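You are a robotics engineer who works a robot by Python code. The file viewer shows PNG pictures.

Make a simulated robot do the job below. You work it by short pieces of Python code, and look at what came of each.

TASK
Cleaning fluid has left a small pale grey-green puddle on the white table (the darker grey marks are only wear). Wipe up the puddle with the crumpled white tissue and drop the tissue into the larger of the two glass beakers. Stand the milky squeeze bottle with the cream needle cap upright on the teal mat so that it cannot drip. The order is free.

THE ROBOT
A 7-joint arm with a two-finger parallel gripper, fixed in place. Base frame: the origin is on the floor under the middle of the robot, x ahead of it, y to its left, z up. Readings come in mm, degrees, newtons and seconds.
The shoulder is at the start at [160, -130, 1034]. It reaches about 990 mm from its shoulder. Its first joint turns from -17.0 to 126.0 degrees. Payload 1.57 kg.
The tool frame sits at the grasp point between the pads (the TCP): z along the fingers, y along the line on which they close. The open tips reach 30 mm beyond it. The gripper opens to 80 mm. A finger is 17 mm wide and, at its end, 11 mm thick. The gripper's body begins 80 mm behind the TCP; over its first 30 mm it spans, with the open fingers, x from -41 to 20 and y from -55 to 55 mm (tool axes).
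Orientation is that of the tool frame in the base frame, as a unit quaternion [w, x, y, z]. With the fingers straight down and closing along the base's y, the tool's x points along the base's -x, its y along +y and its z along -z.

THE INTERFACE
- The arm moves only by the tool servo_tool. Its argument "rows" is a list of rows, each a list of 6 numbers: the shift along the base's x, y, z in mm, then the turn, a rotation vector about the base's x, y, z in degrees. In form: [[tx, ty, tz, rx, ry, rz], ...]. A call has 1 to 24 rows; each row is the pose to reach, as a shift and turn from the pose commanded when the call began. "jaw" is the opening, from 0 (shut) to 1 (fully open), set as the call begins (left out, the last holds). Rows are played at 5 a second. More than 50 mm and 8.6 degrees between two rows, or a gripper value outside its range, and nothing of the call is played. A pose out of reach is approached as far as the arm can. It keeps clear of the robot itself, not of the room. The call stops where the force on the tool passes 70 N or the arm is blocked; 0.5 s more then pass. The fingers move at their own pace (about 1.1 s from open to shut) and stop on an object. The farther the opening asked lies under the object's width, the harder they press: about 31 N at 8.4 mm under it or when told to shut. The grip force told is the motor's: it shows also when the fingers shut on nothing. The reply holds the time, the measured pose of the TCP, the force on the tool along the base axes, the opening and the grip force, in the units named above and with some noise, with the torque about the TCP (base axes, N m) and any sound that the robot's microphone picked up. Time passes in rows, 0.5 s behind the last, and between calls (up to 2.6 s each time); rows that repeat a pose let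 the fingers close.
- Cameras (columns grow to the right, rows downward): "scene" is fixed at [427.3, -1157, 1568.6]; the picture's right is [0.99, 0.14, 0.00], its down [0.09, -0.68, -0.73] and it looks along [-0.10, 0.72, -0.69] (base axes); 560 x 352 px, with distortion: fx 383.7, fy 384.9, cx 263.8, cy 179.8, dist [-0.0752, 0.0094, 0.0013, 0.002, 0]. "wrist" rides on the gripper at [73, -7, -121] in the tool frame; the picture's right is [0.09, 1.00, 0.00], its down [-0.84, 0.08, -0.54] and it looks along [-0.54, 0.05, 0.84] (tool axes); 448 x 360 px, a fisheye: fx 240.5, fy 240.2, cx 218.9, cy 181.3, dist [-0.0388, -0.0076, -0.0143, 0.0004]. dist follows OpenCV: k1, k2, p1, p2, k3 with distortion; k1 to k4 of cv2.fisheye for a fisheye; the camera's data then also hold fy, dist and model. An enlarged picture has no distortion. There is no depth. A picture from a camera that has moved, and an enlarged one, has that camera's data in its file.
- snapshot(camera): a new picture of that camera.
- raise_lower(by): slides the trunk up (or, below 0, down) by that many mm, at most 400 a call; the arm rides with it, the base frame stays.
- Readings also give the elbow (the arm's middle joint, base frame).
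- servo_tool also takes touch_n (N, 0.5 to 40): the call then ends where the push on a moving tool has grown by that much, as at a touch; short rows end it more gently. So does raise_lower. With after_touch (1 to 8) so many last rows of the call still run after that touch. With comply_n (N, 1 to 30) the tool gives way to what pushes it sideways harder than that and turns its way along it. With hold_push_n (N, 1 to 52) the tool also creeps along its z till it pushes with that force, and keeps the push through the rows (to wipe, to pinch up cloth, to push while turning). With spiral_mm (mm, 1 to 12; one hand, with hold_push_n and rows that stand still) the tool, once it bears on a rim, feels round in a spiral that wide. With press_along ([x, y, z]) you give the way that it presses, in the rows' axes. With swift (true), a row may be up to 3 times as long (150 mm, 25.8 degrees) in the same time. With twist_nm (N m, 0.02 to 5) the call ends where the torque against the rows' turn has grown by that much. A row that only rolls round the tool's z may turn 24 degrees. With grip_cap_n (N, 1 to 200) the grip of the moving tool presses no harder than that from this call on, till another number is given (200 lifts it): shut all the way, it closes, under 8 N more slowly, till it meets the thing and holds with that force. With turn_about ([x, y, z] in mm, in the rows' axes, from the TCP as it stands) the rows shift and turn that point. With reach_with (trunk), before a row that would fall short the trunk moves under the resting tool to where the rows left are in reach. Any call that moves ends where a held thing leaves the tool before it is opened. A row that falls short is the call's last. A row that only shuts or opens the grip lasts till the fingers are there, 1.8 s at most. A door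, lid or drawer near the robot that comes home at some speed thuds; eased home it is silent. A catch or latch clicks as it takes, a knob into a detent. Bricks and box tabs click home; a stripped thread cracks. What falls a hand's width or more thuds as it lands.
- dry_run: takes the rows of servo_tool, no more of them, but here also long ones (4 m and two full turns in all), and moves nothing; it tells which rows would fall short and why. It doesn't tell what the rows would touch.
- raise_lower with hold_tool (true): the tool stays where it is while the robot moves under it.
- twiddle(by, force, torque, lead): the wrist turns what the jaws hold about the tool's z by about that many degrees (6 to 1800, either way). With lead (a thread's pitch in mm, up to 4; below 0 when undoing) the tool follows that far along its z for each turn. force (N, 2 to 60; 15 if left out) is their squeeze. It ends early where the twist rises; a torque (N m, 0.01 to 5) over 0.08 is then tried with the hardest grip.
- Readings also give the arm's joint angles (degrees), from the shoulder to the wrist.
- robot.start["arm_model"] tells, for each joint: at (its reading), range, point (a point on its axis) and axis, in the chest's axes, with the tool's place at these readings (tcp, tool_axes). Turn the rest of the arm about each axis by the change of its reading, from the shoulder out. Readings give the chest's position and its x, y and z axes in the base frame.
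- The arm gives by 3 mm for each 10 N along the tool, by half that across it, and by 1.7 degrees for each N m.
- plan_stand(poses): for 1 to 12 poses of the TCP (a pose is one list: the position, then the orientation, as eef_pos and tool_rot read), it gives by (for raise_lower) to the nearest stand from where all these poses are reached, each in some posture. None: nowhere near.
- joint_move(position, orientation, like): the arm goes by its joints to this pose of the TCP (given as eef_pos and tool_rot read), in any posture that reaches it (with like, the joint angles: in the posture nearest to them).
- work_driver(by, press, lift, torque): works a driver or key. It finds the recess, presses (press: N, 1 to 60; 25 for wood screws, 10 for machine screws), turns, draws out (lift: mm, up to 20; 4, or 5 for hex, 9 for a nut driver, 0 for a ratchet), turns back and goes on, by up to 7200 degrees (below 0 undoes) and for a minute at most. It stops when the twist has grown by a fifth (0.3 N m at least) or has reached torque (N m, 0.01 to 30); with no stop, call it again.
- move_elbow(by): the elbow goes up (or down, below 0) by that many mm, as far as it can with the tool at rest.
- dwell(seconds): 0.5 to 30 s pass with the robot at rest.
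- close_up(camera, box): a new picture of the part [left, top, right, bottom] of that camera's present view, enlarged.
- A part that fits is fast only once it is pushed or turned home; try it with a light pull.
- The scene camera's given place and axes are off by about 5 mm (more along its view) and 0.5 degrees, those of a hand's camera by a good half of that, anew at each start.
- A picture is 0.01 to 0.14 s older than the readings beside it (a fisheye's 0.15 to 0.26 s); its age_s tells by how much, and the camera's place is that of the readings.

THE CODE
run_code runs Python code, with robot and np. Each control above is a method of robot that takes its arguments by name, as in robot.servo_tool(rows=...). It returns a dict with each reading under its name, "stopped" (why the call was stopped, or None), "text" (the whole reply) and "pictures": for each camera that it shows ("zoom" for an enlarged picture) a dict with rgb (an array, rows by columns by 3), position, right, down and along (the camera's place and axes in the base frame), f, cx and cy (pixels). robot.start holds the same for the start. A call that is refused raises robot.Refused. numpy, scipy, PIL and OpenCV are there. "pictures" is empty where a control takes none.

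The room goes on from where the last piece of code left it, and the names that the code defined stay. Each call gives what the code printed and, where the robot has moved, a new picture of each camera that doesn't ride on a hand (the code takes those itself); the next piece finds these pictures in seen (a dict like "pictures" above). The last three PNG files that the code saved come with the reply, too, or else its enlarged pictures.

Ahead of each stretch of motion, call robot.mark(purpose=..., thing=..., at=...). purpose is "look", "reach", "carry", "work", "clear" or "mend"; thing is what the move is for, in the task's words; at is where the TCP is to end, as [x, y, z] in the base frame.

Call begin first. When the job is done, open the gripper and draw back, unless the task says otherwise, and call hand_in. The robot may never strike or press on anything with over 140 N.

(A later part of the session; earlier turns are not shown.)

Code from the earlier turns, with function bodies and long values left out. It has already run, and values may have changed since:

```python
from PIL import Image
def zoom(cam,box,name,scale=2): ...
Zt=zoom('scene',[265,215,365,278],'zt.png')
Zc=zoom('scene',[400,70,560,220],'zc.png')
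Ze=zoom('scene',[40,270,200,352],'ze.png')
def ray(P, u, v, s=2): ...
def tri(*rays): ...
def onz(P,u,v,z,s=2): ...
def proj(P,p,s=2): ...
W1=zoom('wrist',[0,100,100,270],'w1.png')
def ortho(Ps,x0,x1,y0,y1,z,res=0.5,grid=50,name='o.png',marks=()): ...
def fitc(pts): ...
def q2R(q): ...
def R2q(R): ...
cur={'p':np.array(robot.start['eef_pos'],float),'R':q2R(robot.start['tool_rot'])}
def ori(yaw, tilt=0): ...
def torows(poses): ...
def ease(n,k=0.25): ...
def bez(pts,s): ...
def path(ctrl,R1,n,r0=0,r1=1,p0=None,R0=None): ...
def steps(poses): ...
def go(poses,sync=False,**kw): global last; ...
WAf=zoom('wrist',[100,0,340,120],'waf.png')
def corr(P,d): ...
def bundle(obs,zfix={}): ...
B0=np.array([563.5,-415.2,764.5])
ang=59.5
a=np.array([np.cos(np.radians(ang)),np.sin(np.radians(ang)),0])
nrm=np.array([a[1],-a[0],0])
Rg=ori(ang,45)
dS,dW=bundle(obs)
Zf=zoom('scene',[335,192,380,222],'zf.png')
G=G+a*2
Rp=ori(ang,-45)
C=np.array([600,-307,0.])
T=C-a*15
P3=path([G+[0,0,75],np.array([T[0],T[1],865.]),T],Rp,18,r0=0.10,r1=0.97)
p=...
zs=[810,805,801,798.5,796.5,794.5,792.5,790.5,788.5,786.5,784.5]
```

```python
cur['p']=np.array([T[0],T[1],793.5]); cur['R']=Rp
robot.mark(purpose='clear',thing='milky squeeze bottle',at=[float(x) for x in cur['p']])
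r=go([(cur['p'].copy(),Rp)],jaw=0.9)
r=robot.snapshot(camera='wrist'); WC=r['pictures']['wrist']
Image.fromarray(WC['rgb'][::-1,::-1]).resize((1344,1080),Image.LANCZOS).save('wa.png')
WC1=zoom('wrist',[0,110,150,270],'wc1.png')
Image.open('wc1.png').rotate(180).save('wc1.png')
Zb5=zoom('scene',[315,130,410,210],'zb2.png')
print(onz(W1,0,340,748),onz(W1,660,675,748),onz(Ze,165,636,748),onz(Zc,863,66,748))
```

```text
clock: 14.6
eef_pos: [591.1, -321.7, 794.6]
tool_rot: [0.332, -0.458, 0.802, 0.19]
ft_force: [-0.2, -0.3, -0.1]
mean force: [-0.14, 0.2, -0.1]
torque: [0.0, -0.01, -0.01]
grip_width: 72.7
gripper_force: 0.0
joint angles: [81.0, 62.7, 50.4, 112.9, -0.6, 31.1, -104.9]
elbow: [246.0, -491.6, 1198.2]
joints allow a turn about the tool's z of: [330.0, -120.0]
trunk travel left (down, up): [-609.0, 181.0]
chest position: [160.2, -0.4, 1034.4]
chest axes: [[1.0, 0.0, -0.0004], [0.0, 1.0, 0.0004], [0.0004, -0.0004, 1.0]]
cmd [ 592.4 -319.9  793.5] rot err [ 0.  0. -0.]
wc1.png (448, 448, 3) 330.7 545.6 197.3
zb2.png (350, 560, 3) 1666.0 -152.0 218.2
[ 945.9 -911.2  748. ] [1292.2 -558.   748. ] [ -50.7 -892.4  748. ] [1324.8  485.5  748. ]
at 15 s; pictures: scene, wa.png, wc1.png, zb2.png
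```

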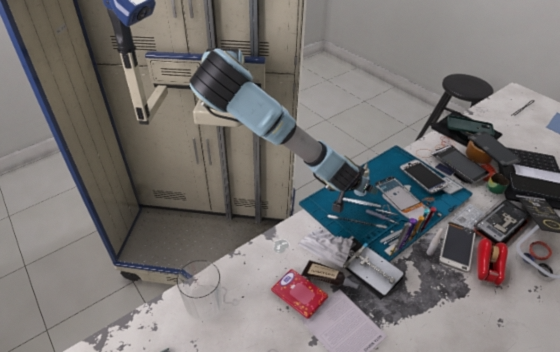

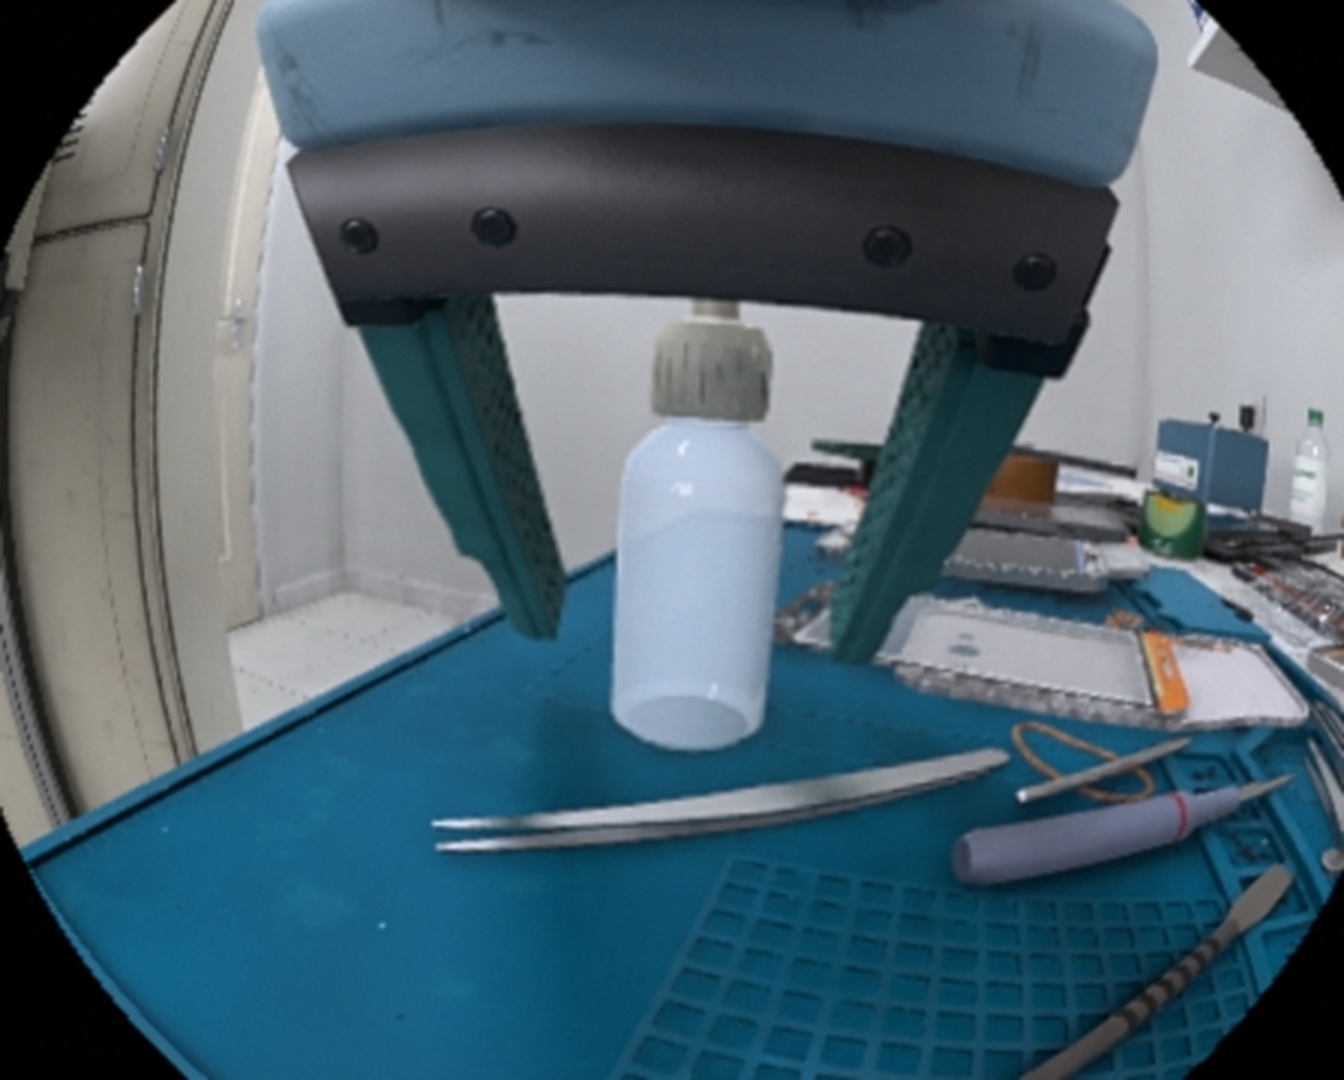

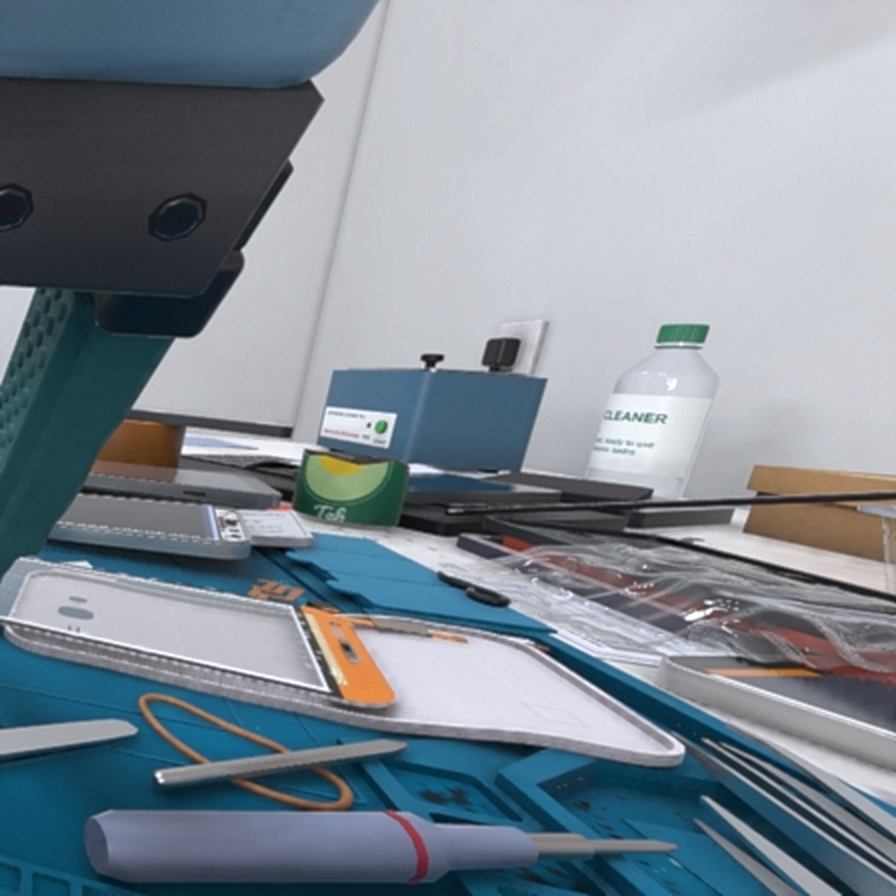

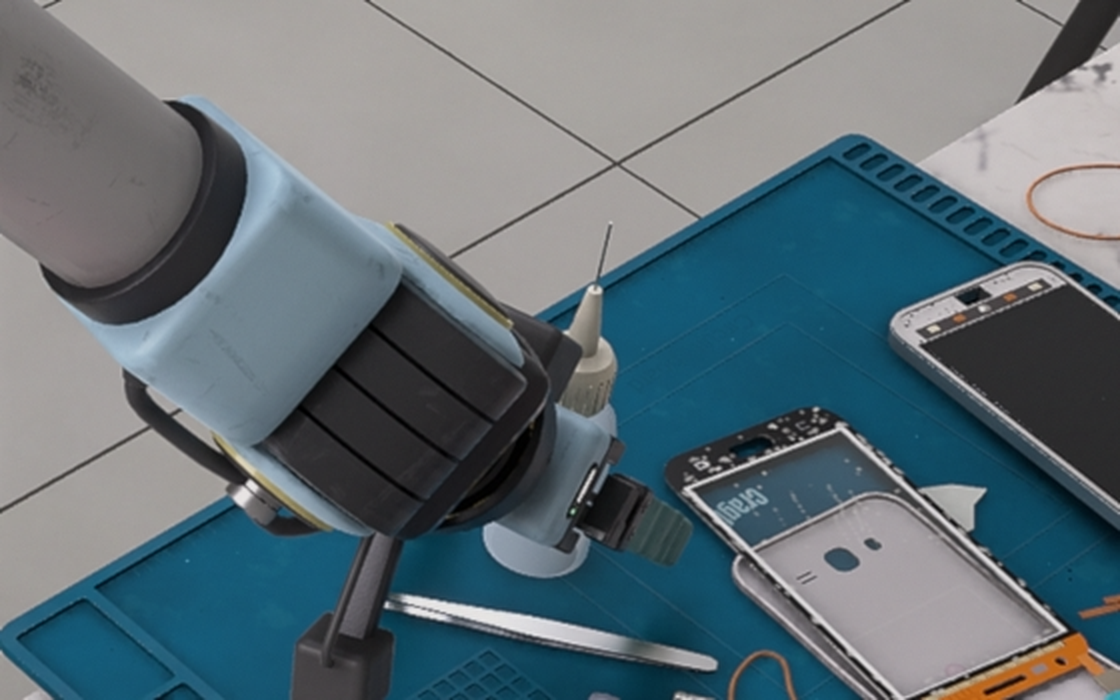

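```python
for nm,box in (('wc1.png',[0,170,80,240]),('wc2.png',[60,170,140,240]),('wc3.png',[125,170,205,240])):
    _=zoom('wrist',box,nm); Image.open(nm).rotate(180).save(nm)
```

```text
wc1.png (448, 448, 3) 525.8 797.3 136.4
wc2.png (448, 448, 3) 926.2 765.0 108.7
wc3.png (448, 448, 3) 1220.0 518.1 91.9
at 15 s; pictures: wc1.png, wc2.png, wc3.png
```

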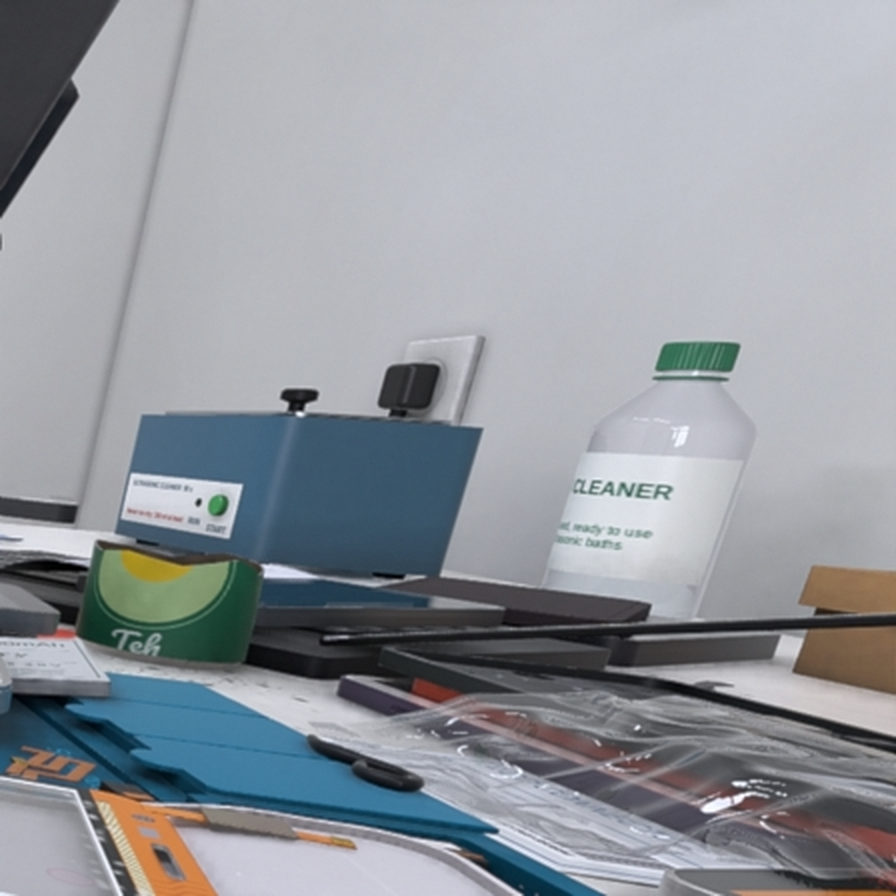

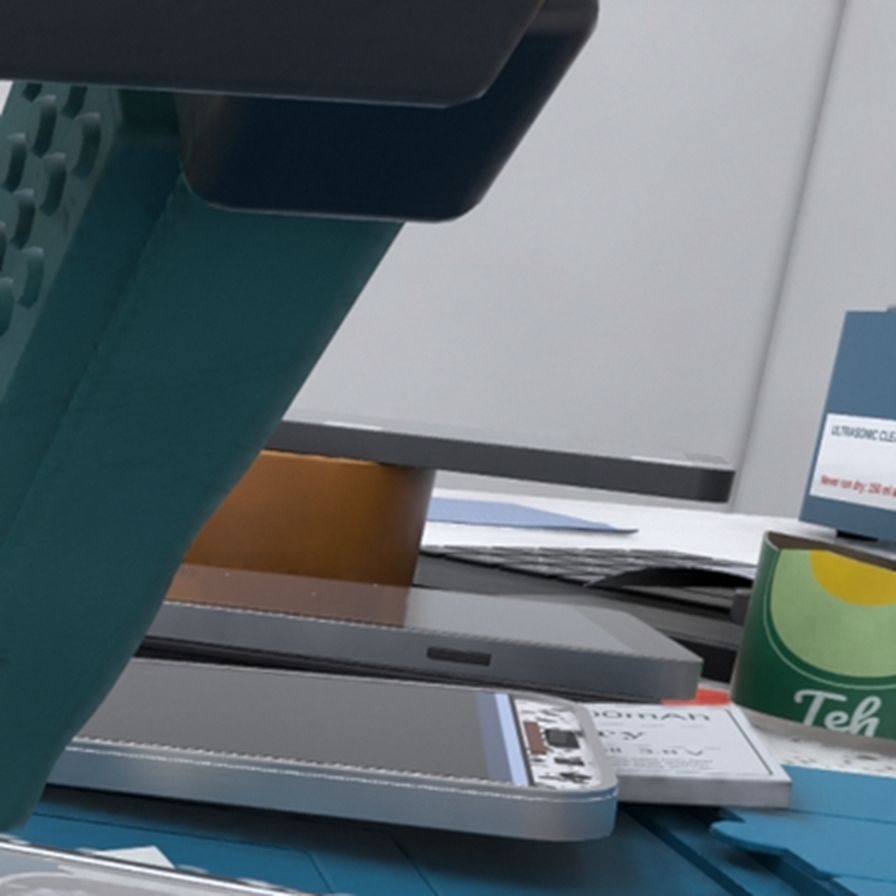

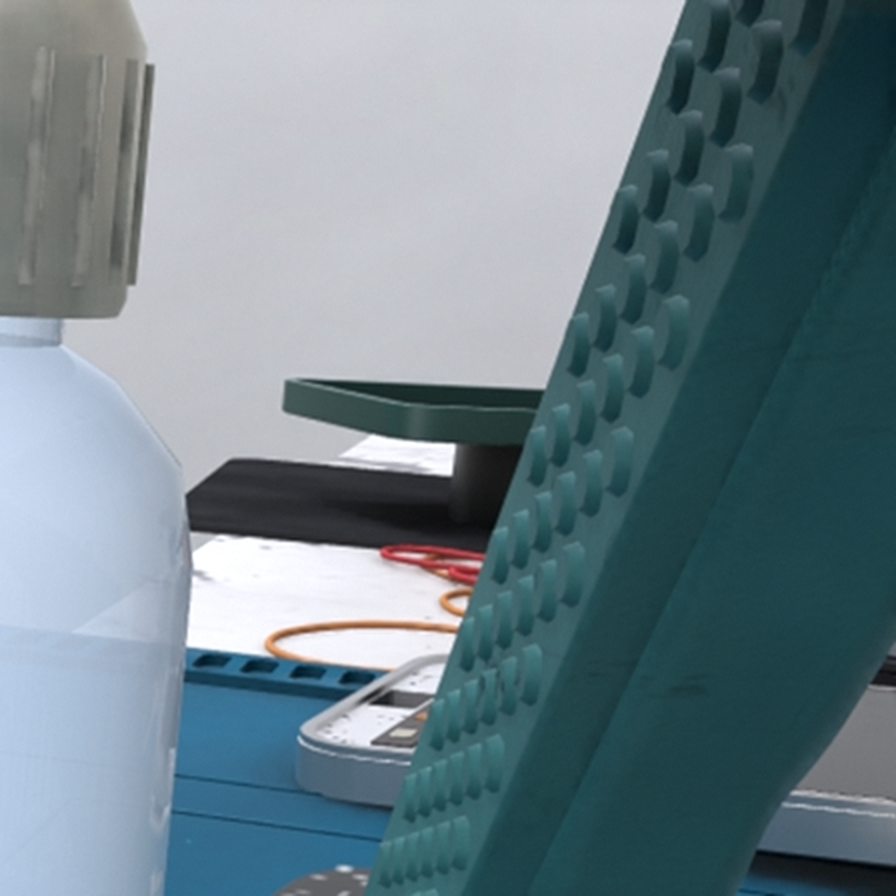

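```python
Rt=ori(64,0); TP=np.array([500,-530,848.])
p0=cur['p'].copy()
P4=path([p0-a*80+[0,0,70],TP+a*30+[0,0,45],TP],Rt,13,r0=0.2,r1=1.0); print(steps(P4))
print(robot.dry_run(rows=torows(P4))['text'])
robot.mark(purpose='reach',thing='crumpled white tissue',at=[500.,-530.,781.])
r=go(P4)
r=robot.snapshot(camera='wrist'); WD=r['pictures']['wrist']
Image.fromarray(WD['rgb']).resize((1344,1080),Image.LANCZOS).save('wa.png')
WDt=zoom('wrist',[110,20,350,230],'wdt.png')
Zs=zoom('scene',[260,150,410,280],'zs.png')
```

```text
(np.float64(29.81747910544345), np.float64(5.391103029933885))
every row is in reach
clock: 17.6
eef_pos: [499.0, -530.8, 849.8]
tool_rot: [0.001, -0.531, 0.847, -0.003]
ft_force: [0.1, -0.2, 0.2]
torque: [0.03, 0.0, 0.03]
grip_width: 72.7
gripper_force: 0.0
joint angles: [71.0, 40.3, 28.8, 105.2, -28.0, 41.5, -90.7]
elbow: [268.1, -392.6, 1319.3]
joints allow a turn about the tool's z of: [340.0, -110.0]
trunk travel left (down, up): [-609.0, 181.0]
chest position: [160.2, -0.3, 1034.4]
chest axes: [[1.0, 0.0, -0.0004], [0.0, 1.0, 0.0004], [0.0004, -0.0004, 1.0]]
cmd [ 500. -530.  848.] rot err [-0.2 -0.3  0.2]
wdt.png (448, 448, 3) 313.8 195.7 342.4
zs.png (350, 560, 3) 1023.3 87.6 80.1
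at 18 s; pictures: scene, wa.png, wdt.png, zs.png
```

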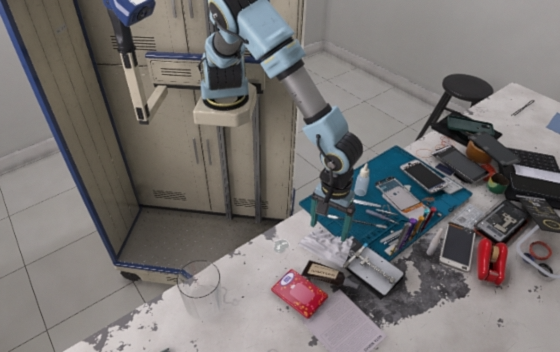

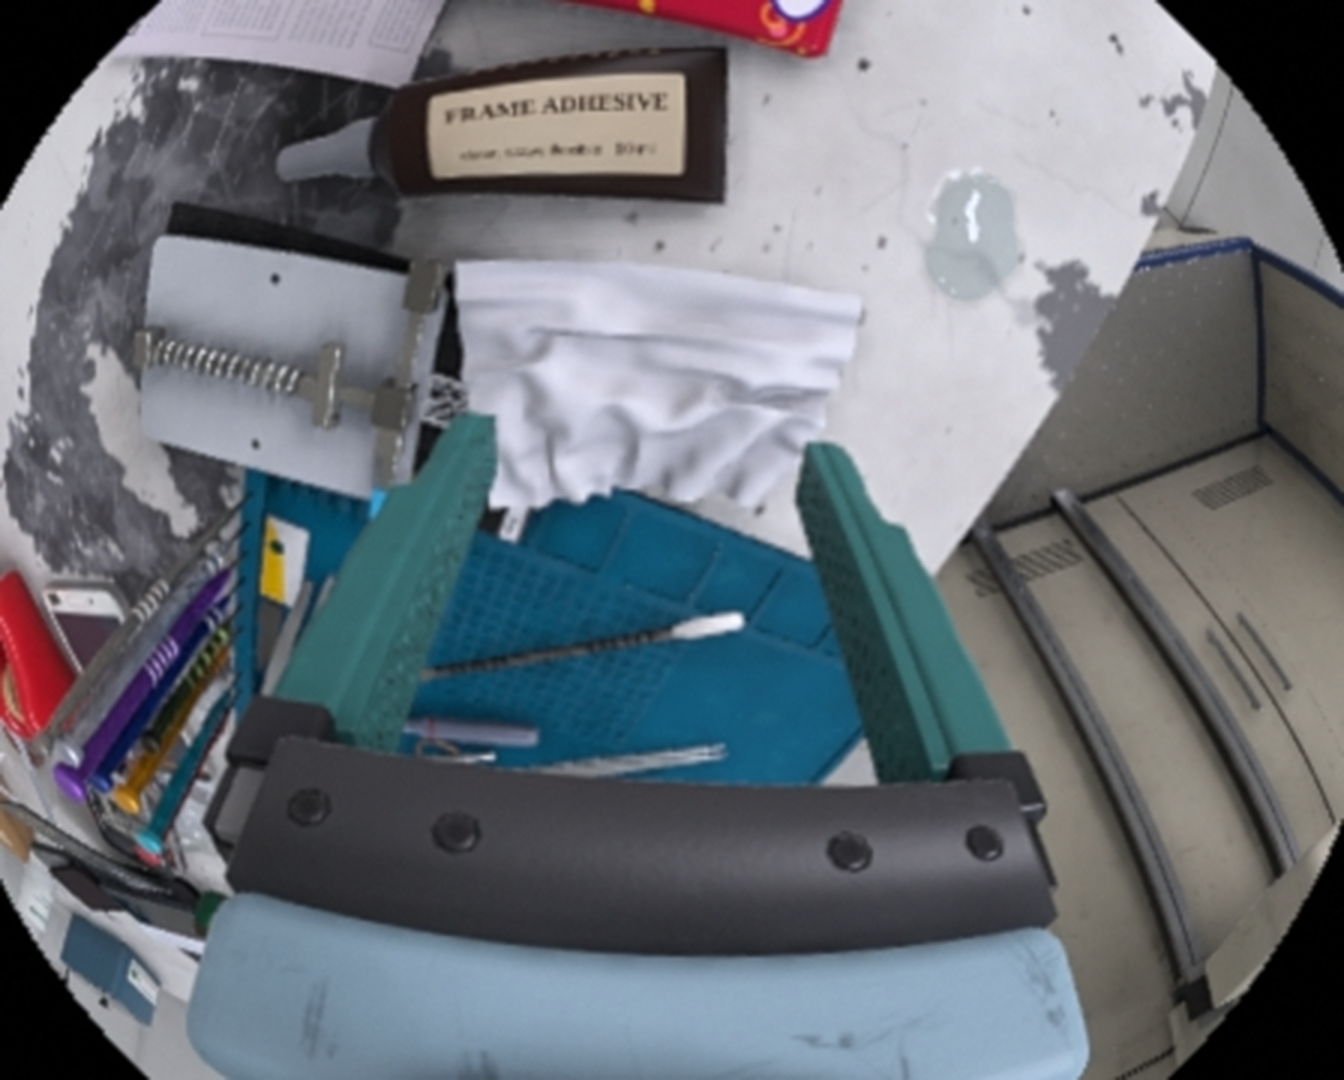

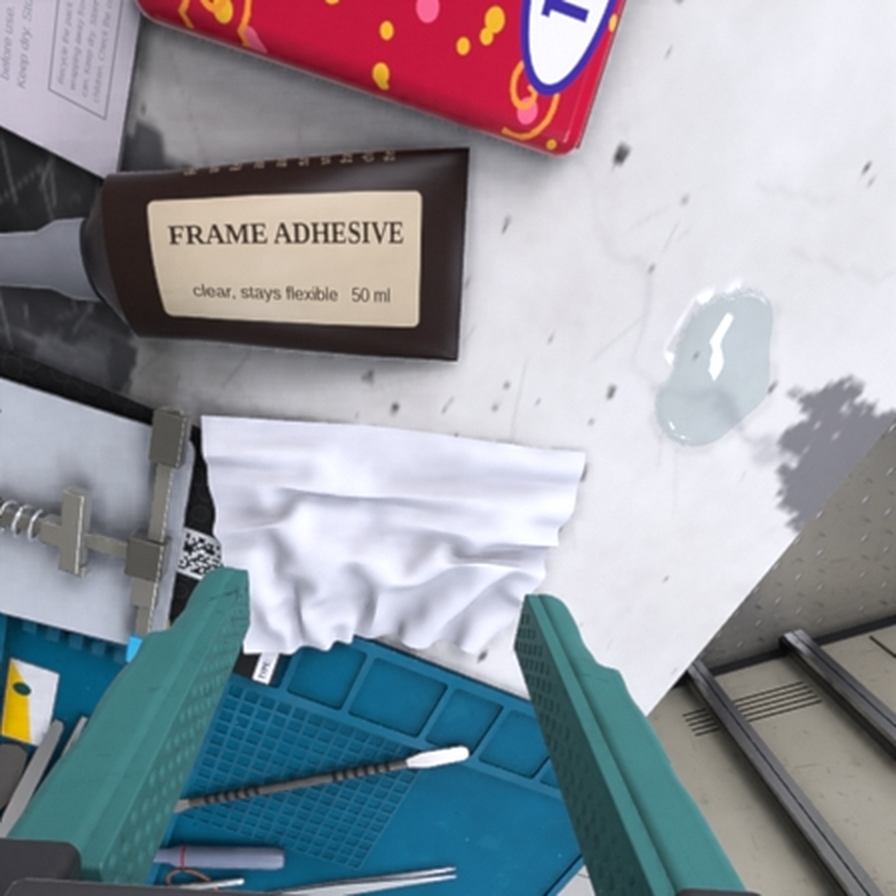

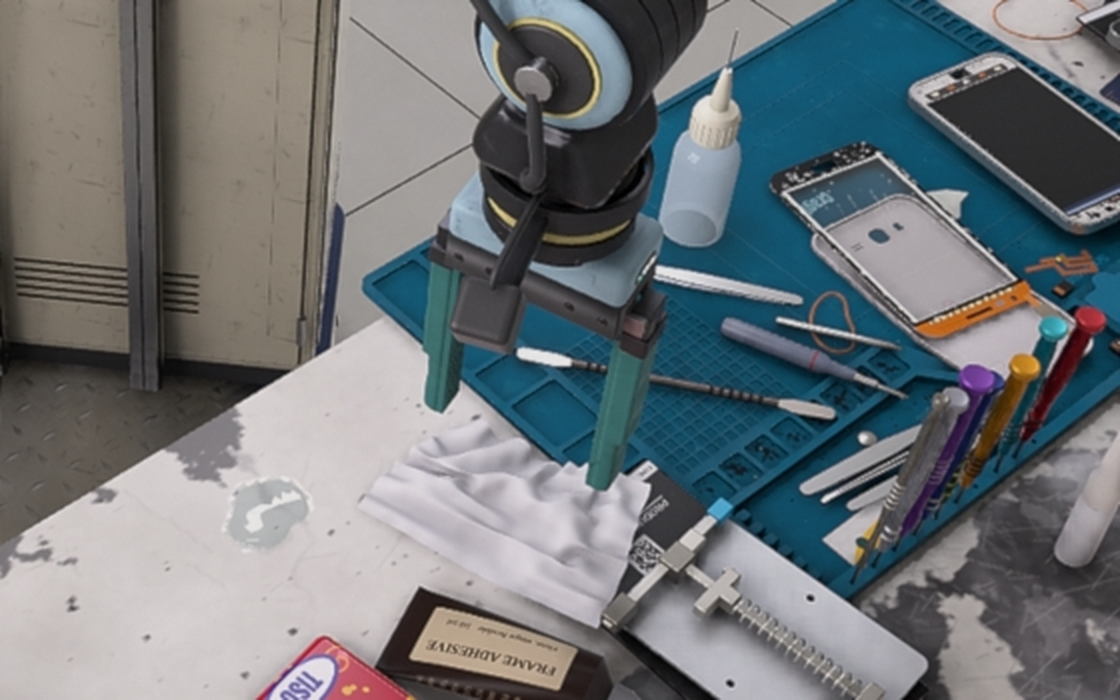

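```python
WDz=zoom('wrist',[140,60,300,200],'wdz.png')
Rm=q2R(last['tool_rot']); pm=np.array(last['eef_pos'])
for sy in (-36.3,36.3):
    p=pm+Rm.apply([8.5,sy,30]); print(sy,p,proj(Zs,p),proj(corr(Zs,dS),p))
for nm,ws,ss,wa in [('spot',(611,392),(313,381),None),('spot5',(621,153),(234,586),(552,321)),('spot2',(483,657),(612,145),(543,569)),('tc',(585,452),(370,331),(581,434)),('tc3',(202,417),(864,578),(332,408)),('cardc',(272,683),(962,229),(368,577))]:
    print(nm,tri(ray(WDt,*ws),ray(Zt,*ss)),tri(ray(corr(WDt,dW),*ws),ray(corr(Zt,dS),*ss)), None if wa is None else tri(ray(WDt,*ws),ray(WAf,*wa)))
ortho([WDt,WDz],330,660,-680,-430,750,res=0.27,grid=20,name='o.png');
```

```text
wdz.png (448, 448, 3) 576.5 220.5 370.7
-36.3 [ 528.1 -554.4  820. ] [574.7 475.6] [590. 467.]
36.3 [ 462.8 -522.8  819.6] [434.8 408.1] [449.9 400.7]
spot (array([ 418.9, -547.8,  748.3]), [0.5, 0.5]) (array([ 413. , -543.8,  734. ]), [1.5, 1.5]) None
spot5 (array([ 405.7, -606.1,  746.8]), [0.6, 0.6]) (array([ 399.8, -606.2,  737.4]), [1.6, 1.6]) (array([ 403.1, -605.2,  745. ]), [1.6, 1.6])
spot2 (array([ 485.6, -470.1,  753.2]), [1.4, 1.4]) (array([ 483.4, -454.7,  727.6]), [2.1, 2.1]) (array([ 483.8, -465.4,  746.5]), [0.8, 0.8])
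tc (array([ 431.1, -533.2,  750.9]), [0.7, 0.7]) (array([ 425.5, -527.6,  734.7]), [1.4, 1.4]) (array([ 427.4, -530.2,  746.5]), [2.4, 2.4])
tc3 (array([ 546.8, -586.9,  749.2]), [1.4, 1.4]) (array([ 543.6, -588.7,  745.8]), [2.8, 2.8]) (array([ 543.2, -587. ,  753. ]), [0.9, 0.9])
cardc (array([ 571. , -485.6,  751.6]), [2.1, 2.1]) (array([ 565.7, -491.7,  756. ]), [2.0, 2.0]) (array([ 567.5, -489.1,  755.1]), [0.2, 0.2])
at 18 s; pictures: wdz.png, o.png
```

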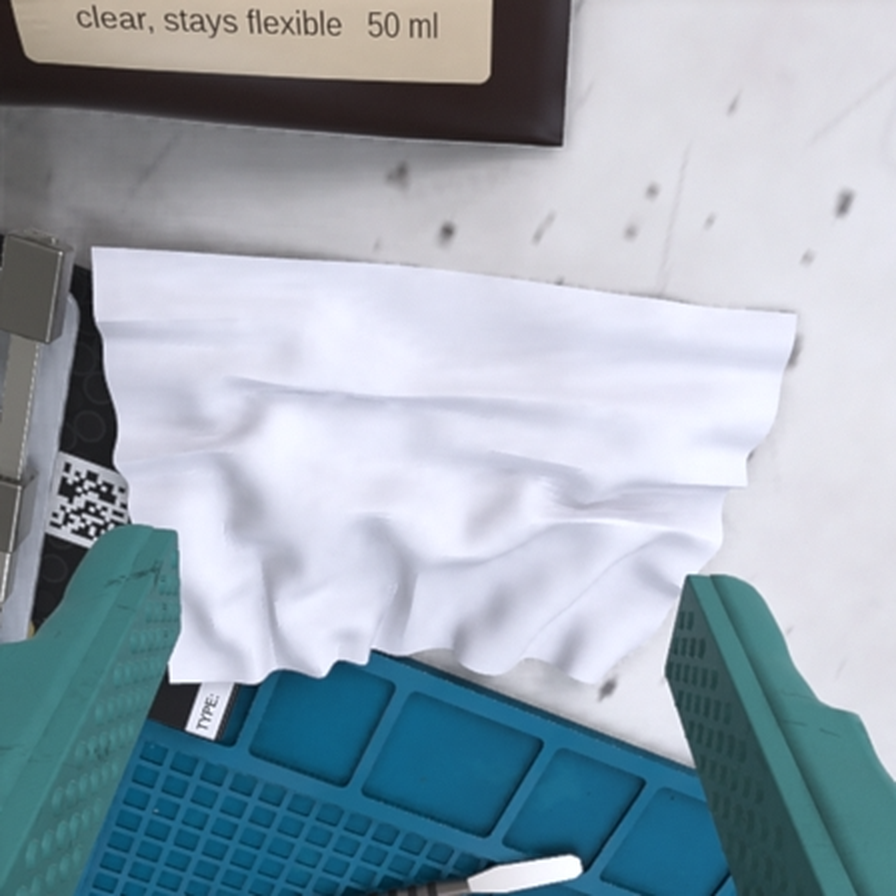

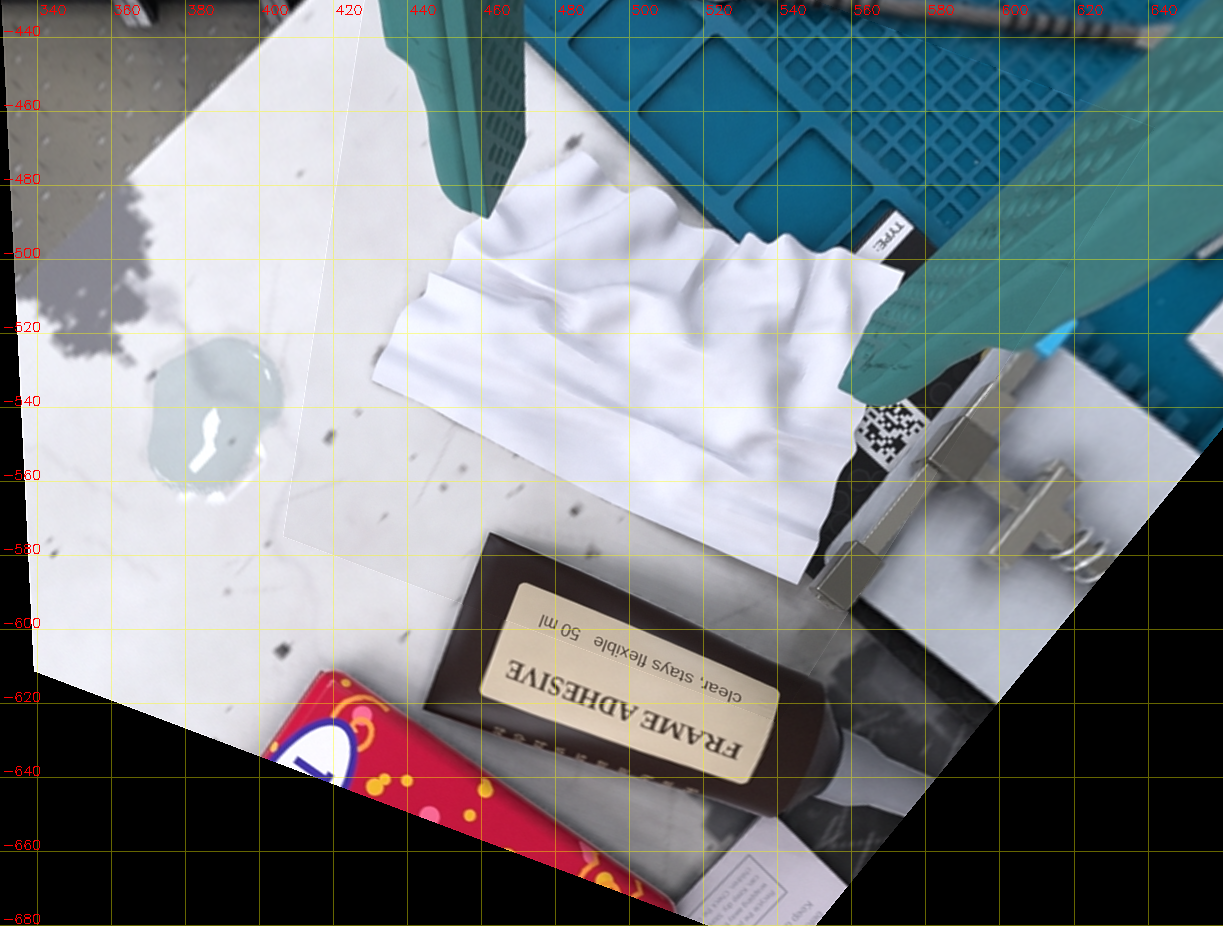

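```python
TG=np.array([487,-522,794.])
robot.mark(purpose='reach',thing='crumpled white tissue',at=[487.,-522.,781.])
r=go(path([TG+[0,0,25],TG],Rt,5),jaw=0.6,grip_cap_n=200)
r=go([(np.array([487,-522,z]),Rt) for z in (790,787,784,782,780,778,776,774,772)],touch_n=2.5)
WE=zoom('wrist',[110,50,330,250],'we.png')
Zs=zoom('scene',[265,205,375,280],'zs.png')
```

```text
clock: 19.1
eef_pos: [485.3, -523.5, 794.1]
tool_rot: [0.001, -0.531, 0.847, -0.003]
ft_force: [0.2, -0.6, 0.9]
torque: [-0.01, 0.02, -0.02]
grip_width: 48.3
gripper_force: 0.0
joint angles: [69.3, 44.4, 24.9, 108.3, -31.6, 34.0, -88.1]
elbow: [282.2, -413.3, 1297.3]
joints allow a turn about the tool's z of: [340.0, -110.0]
trunk travel left (down, up): [-609.0, 181.0]
chest position: [160.2, -0.3, 1034.4]
chest axes: [[1.0, 0.0, -0.0004], [0.0, 1.0, 0.0004], [0.0004, -0.0004, 1.0]]
cmd [ 487. -522.  794.] rot err [-0.2 -0.3  0.2]
clock: 20.7
eef_pos: [486.2, -522.8, 785.8]
tool_rot: [0.001, -0.531, 0.847, -0.003]
ft_force: [-0.6, 0.1, -0.3]
torque: [0.02, 0.0, -0.03]
grip_width: 48.3
gripper_force: 0.1
joint angles: [68.6, 45.4, 24.1, 108.2, -32.2, 33.0, -87.5]
elbow: [288.6, -414.3, 1291.8]
joints allow a turn about the tool's z of: [340.0, -110.0]
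trunk travel left (down, up): [-609.0, 181.0]
chest position: [160.2, -0.3, 1034.4]
chest axes: [[1.0, 0.0, -0.0004], [0.0, 1.0, 0.0004], [0.0004, -0.0004, 1.0]]
stopped in row 6: the force on the tool changed by as much as was asked; the commanded pose now lies on the row's line, as far along as the tool got
cmd [ 486.2 -522.8  785.8] rot err [-0.2 -0.3  0.2]
we.png (448, 448, 3) 389.2 221.0 295.2
zs.png (350, 560, 3) 1776.8 17.6 -116.5
at 21 s; pictures: scene, we.png, zs.png
```

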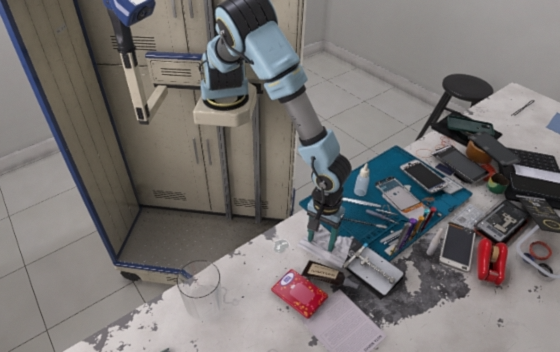

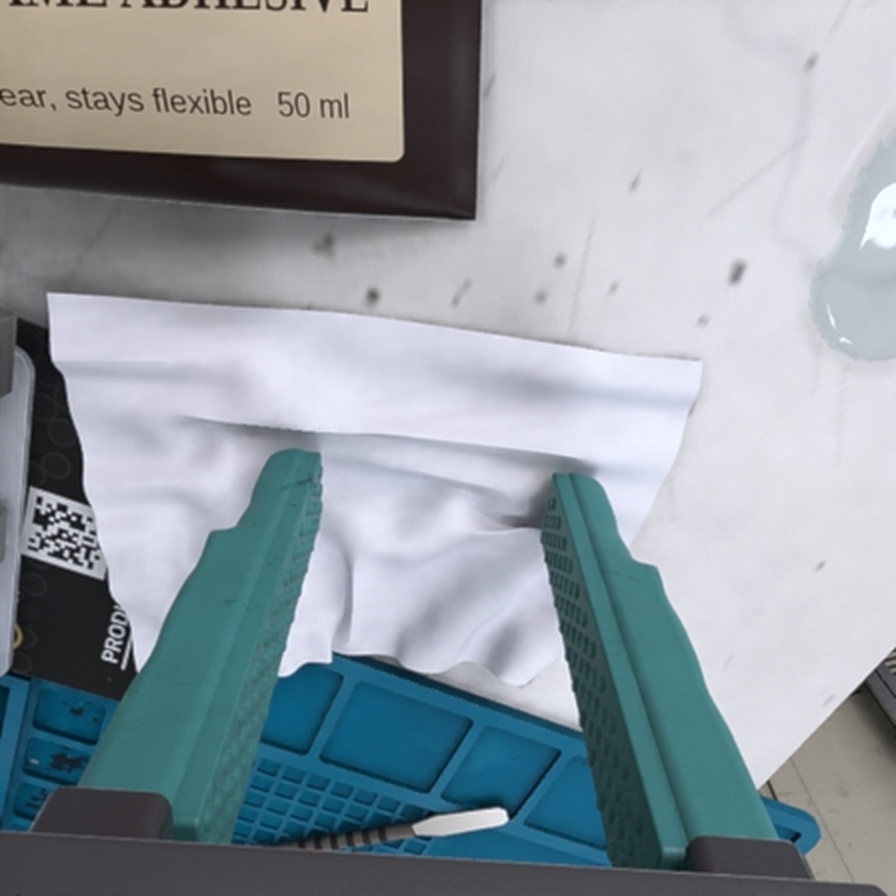

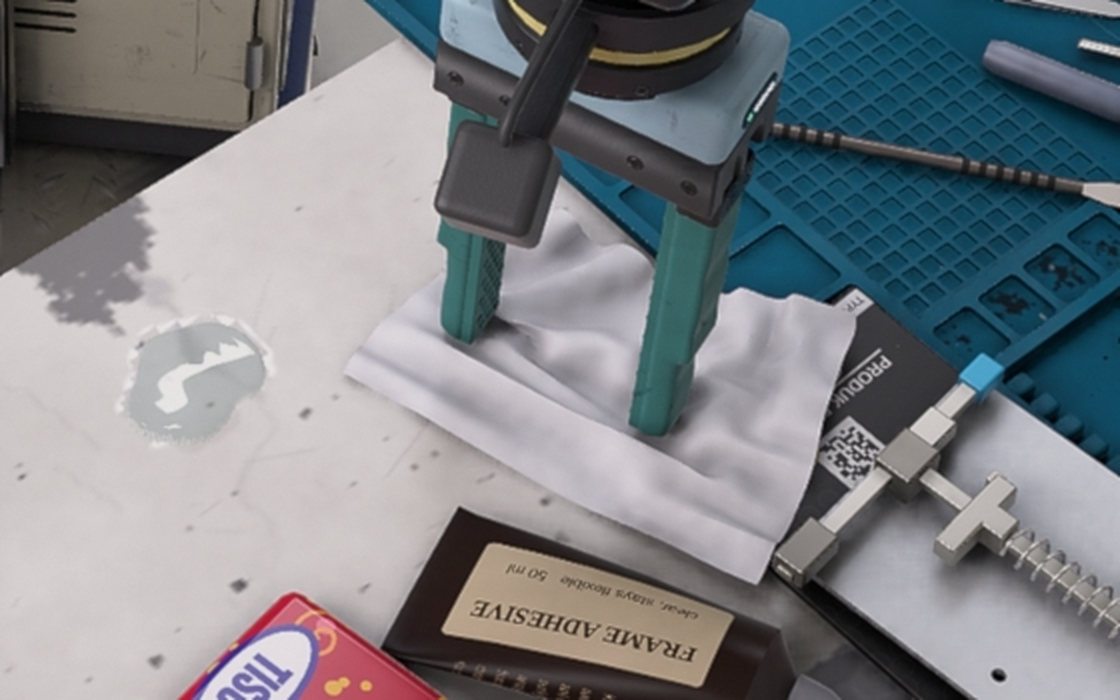

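```python
cur['R']=Rt
robot.mark(purpose='work',thing='crumpled white tissue',at=[487.,-522.,783.])
r=go([(cur['p']+[0,0,-1.5],Rt)]*2,hold_push_n=4,sync=True); cur['R']=Rt
r=go([(cur['p'].copy(),Rt)]*5,jaw=0.0,hold_push_n=4,sync=True); cur['R']=Rt
WE=zoom('wrist',[110,50,330,250],'we.png')
Zs=zoom('scene',[265,205,375,280],'zs.png')
```

```text
clock: 21.4
eef_pos: [486.3, -523.3, 783.5]
tool_rot: [0.0, -0.531, 0.847, -0.003]
ft_force: [-1.0, 0.2, 5.2]
torque: [-0.1, -0.11, -0.03]
grip_width: 48.2
gripper_force: 0.1
joint angles: [68.5, 45.4, 23.9, 108.5, -32.4, 32.4, -87.3]
elbow: [287.8, -413.9, 1294.0]
joints allow a turn about the tool's z of: [340.0, -110.0]
trunk travel left (down, up): [-609.0, 181.0]
chest position: [160.1, -0.2, 1034.6]
chest axes: [[1.0, 0.0, -0.0003], [0.0, 1.0, 0.0003], [0.0003, -0.0003, 1.0]]
cmd [ 486.3 -523.3  783.5] rot err [-0.3 -0.2  0.2]
clock: 27.4
eef_pos: [485.9, -523.4, 784.3]
tool_rot: [0.0, -0.531, 0.847, 0.0]
ft_force: [1.3, -1.0, 4.0]
mean force: [1.01, -0.47, 4.47]
torque: [-0.01, -0.08, -0.02]
grip_width: 2.0
gripper_force: 9.9
joint angles: [68.6, 45.6, 24.1, 108.2, -32.2, 33.0, -87.5]
elbow: [290.3, -414.8, 1290.1]
joints allow a turn about the tool's z of: [340.0, -110.0]
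trunk travel left (down, up): [-609.0, 181.0]
chest position: [160.2, -0.3, 1034.5]
chest axes: [[1.0, 0.0, -0.0003], [0.0, 1.0, 0.0003], [0.0003, -0.0003, 1.0]]
cmd [ 485.9 -523.4  784.3] rot err [0.  0.  0.2]
we.png (448, 448, 3) 389.2 221.0 295.2
zs.png (350, 560, 3) 1776.8 17.6 -116.5
at 27 s; pictures: scene, we.png, zs.png
```

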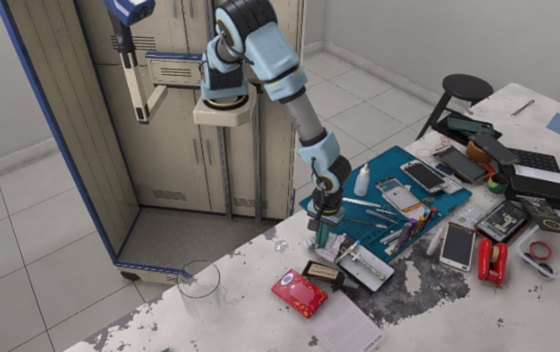

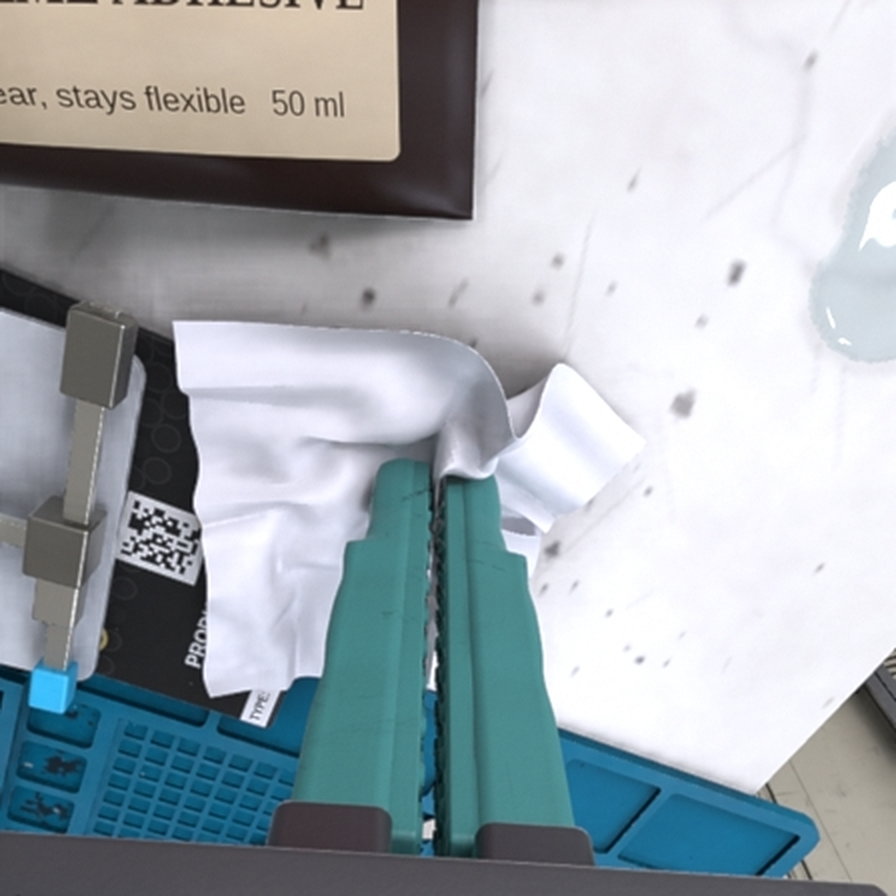

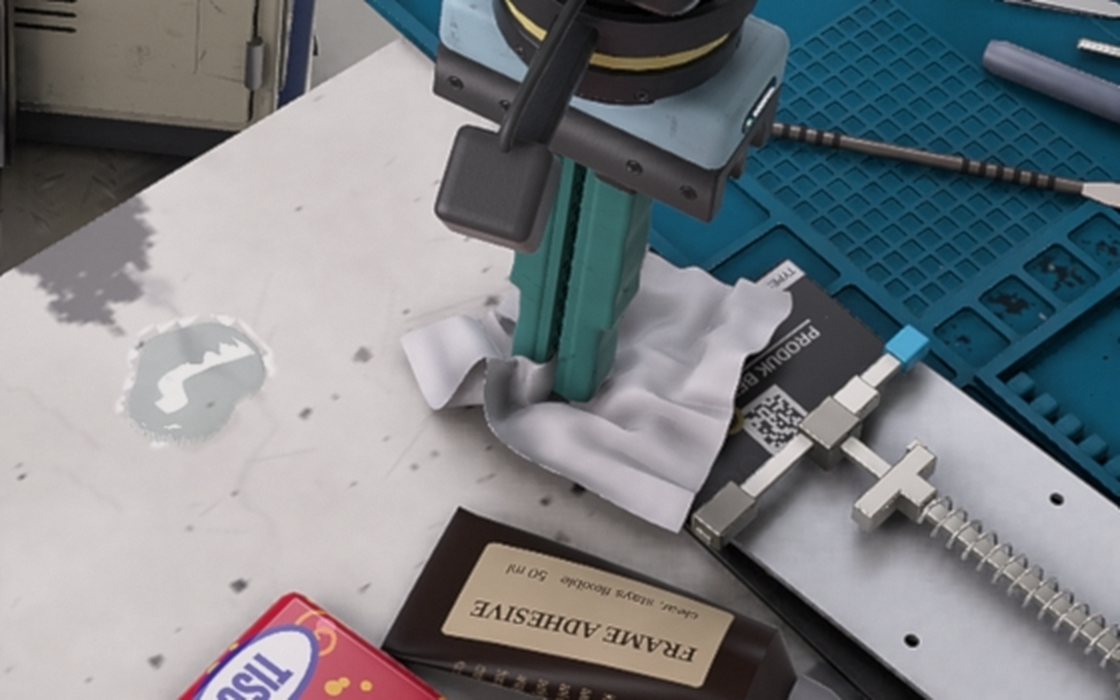

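```python
print('holder shift',onz(Zs,907,338,770)-onz(Zs,983,368,770))
robot.mark(purpose='carry',thing='crumpled white tissue',at=[486.,-523.,825.])
p0=cur['p'].copy()
r=go([(p0+[0,0,dz],Rt) for dz in (3,9,18,30,40)],jaw=0.0)
WE=zoom('wrist',[110,50,330,250],'we.png')
Zs=zoom('scene',[265,205,375,280],'zs.png')
```

```text
holder shift [-20.5   7.6   0. ]
clock: 28.9
eef_pos: [486.6, -523.2, 823.0]
tool_rot: [0.0, -0.53, 0.848, 0.001]
ft_force: [0.4, 0.4, 0.3]
torque: [-0.03, -0.02, -0.01]
grip_width: 2.0
gripper_force: 10.4
joint angles: [70.6, 41.6, 26.9, 108.2, -29.6, 37.4, -89.7]
elbow: [275.0, -401.4, 1311.3]
joints allow a turn about the tool's z of: [340.0, -110.0]
trunk travel left (down, up): [-609.0, 181.0]
chest position: [160.2, -0.3, 1034.4]
chest axes: [[1.0, 0.0, -0.0004], [0.0, 1.0, 0.0004], [0.0004, -0.0004, 1.0]]
cmd [ 485.9 -523.4  824.3] rot err [0.1 0.1 0. ]
we.png (448, 448, 3) 389.2 221.0 295.2
zs.png (350, 560, 3) 1776.8 17.6 -116.5
at 29 s; pictures: scene, we.png, zs.png
```

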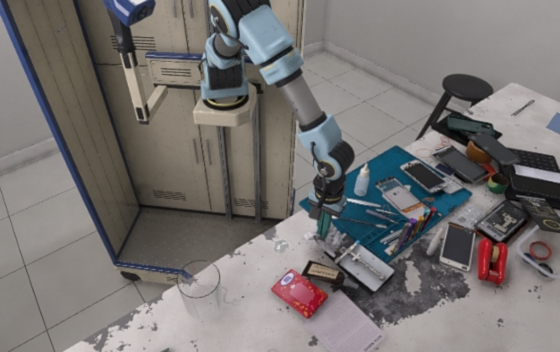

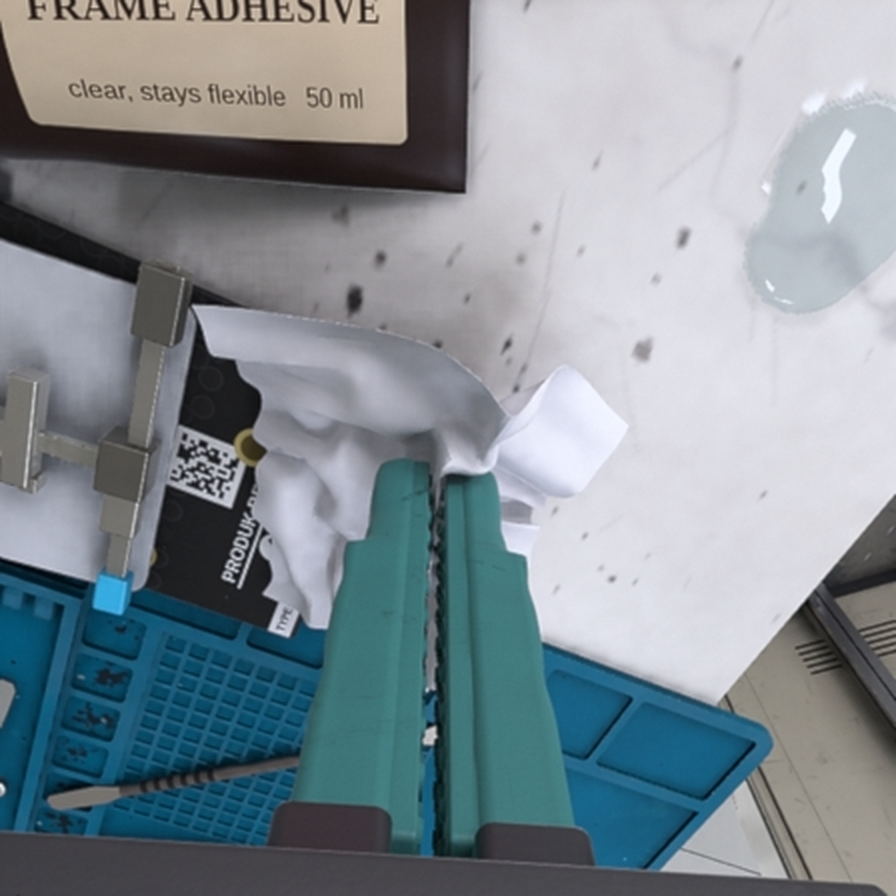

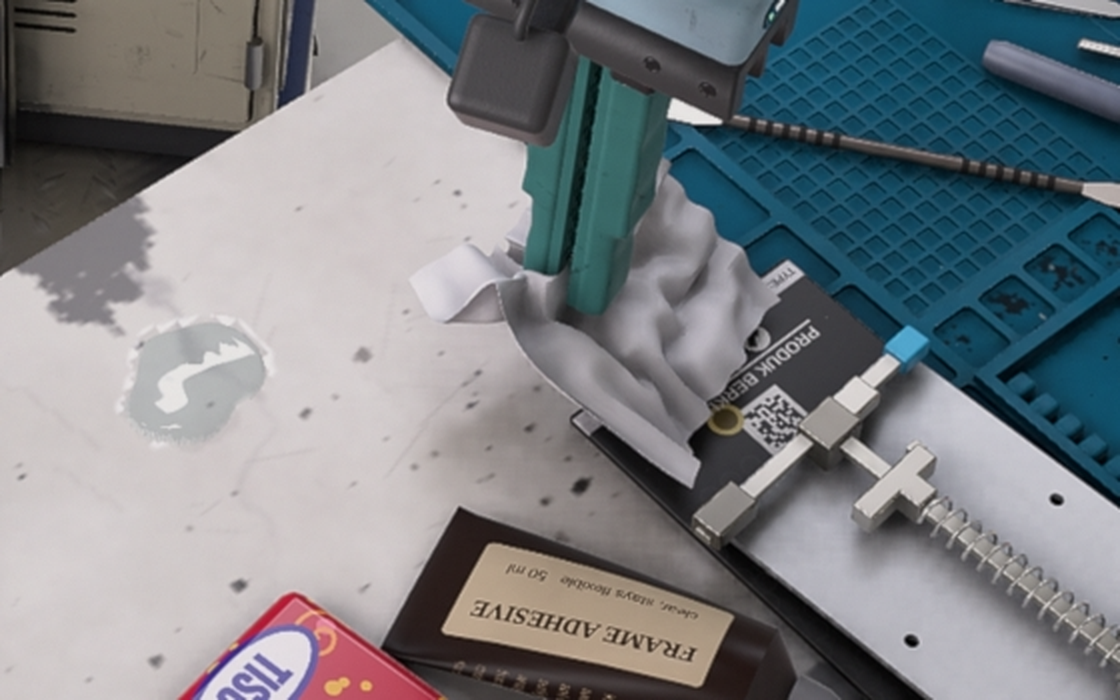

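```python
L=np.array([406,-553,789.])
robot.mark(purpose='carry',thing='crumpled white tissue',at=[404.,-554.,781.])
r=go(path([np.array([445,-537,826.]),np.array([418,-548,805.]),L],Rt,7))
r=go([(np.array([405-0.3*i,-553.5,z]),Rt) for i,z in enumerate((786,784,782,780,778,776,774))],touch_n=2.5); cur['R']=Rt
WE=zoom('wrist',[110,50,330,250],'we.png')
Zs=zoom('scene',[240,205,350,280],'zs.png')
```

```text
clock: 30.9
eef_pos: [404.3, -551.3, 788.1]
tool_rot: [0.0, -0.531, 0.847, 0.002]
ft_force: [-0.9, 0.3, 0.1]
torque: [-0.04, 0.06, 0.02]
grip_width: 2.0
gripper_force: 10.6
joint angles: [78.6, 43.3, 24.1, 112.5, -32.8, 31.1, -95.8]
elbow: [237.2, -423.6, 1303.6]
joints allow a turn about the tool's z of: [350.0, -100.0]
trunk travel left (down, up): [-609.0, 181.0]
chest position: [160.2, -0.4, 1034.4]
chest axes: [[1.0, 0.0, -0.0003], [0.0, 1.0, 0.0005], [0.0003, -0.0005, 1.0]]
cmd [ 406. -553.  789.] rot err [0.2 0.1 0.2]
clock: 32.4
eef_pos: [403.6, -553.4, 781.1]
tool_rot: [0.0, -0.531, 0.847, 0.001]
ft_force: [-0.2, -0.2, 0.3]
torque: [0.02, 0.0, -0.02]
grip_width: 2.0
gripper_force: 10.9
joint angles: [78.4, 44.0, 23.7, 112.4, -33.2, 30.6, -95.6]
elbow: [239.8, -423.1, 1299.5]
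joints allow a turn about the tool's z of: [350.0, -100.0]
trunk travel left (down, up): [-609.0, 181.0]
chest position: [160.2, -0.4, 1034.4]
chest axes: [[1.0, 0.0, -0.0003], [0.0, 1.0, 0.0005], [0.0003, -0.0005, 1.0]]
stopped in row 5: the force on the tool changed by as much as was asked; the commanded pose now lies on the row's line, as far along as the tool got
cmd [ 403.6 -553.4  781.1] rot err [0.1 0.1 0.2]
we.png (448, 448, 3) 389.2 221.0 295.2
zs.png (350, 560, 3) 1781.0 134.2 -116.8
at 33 s; pictures: scene, we.png, zs.png
```

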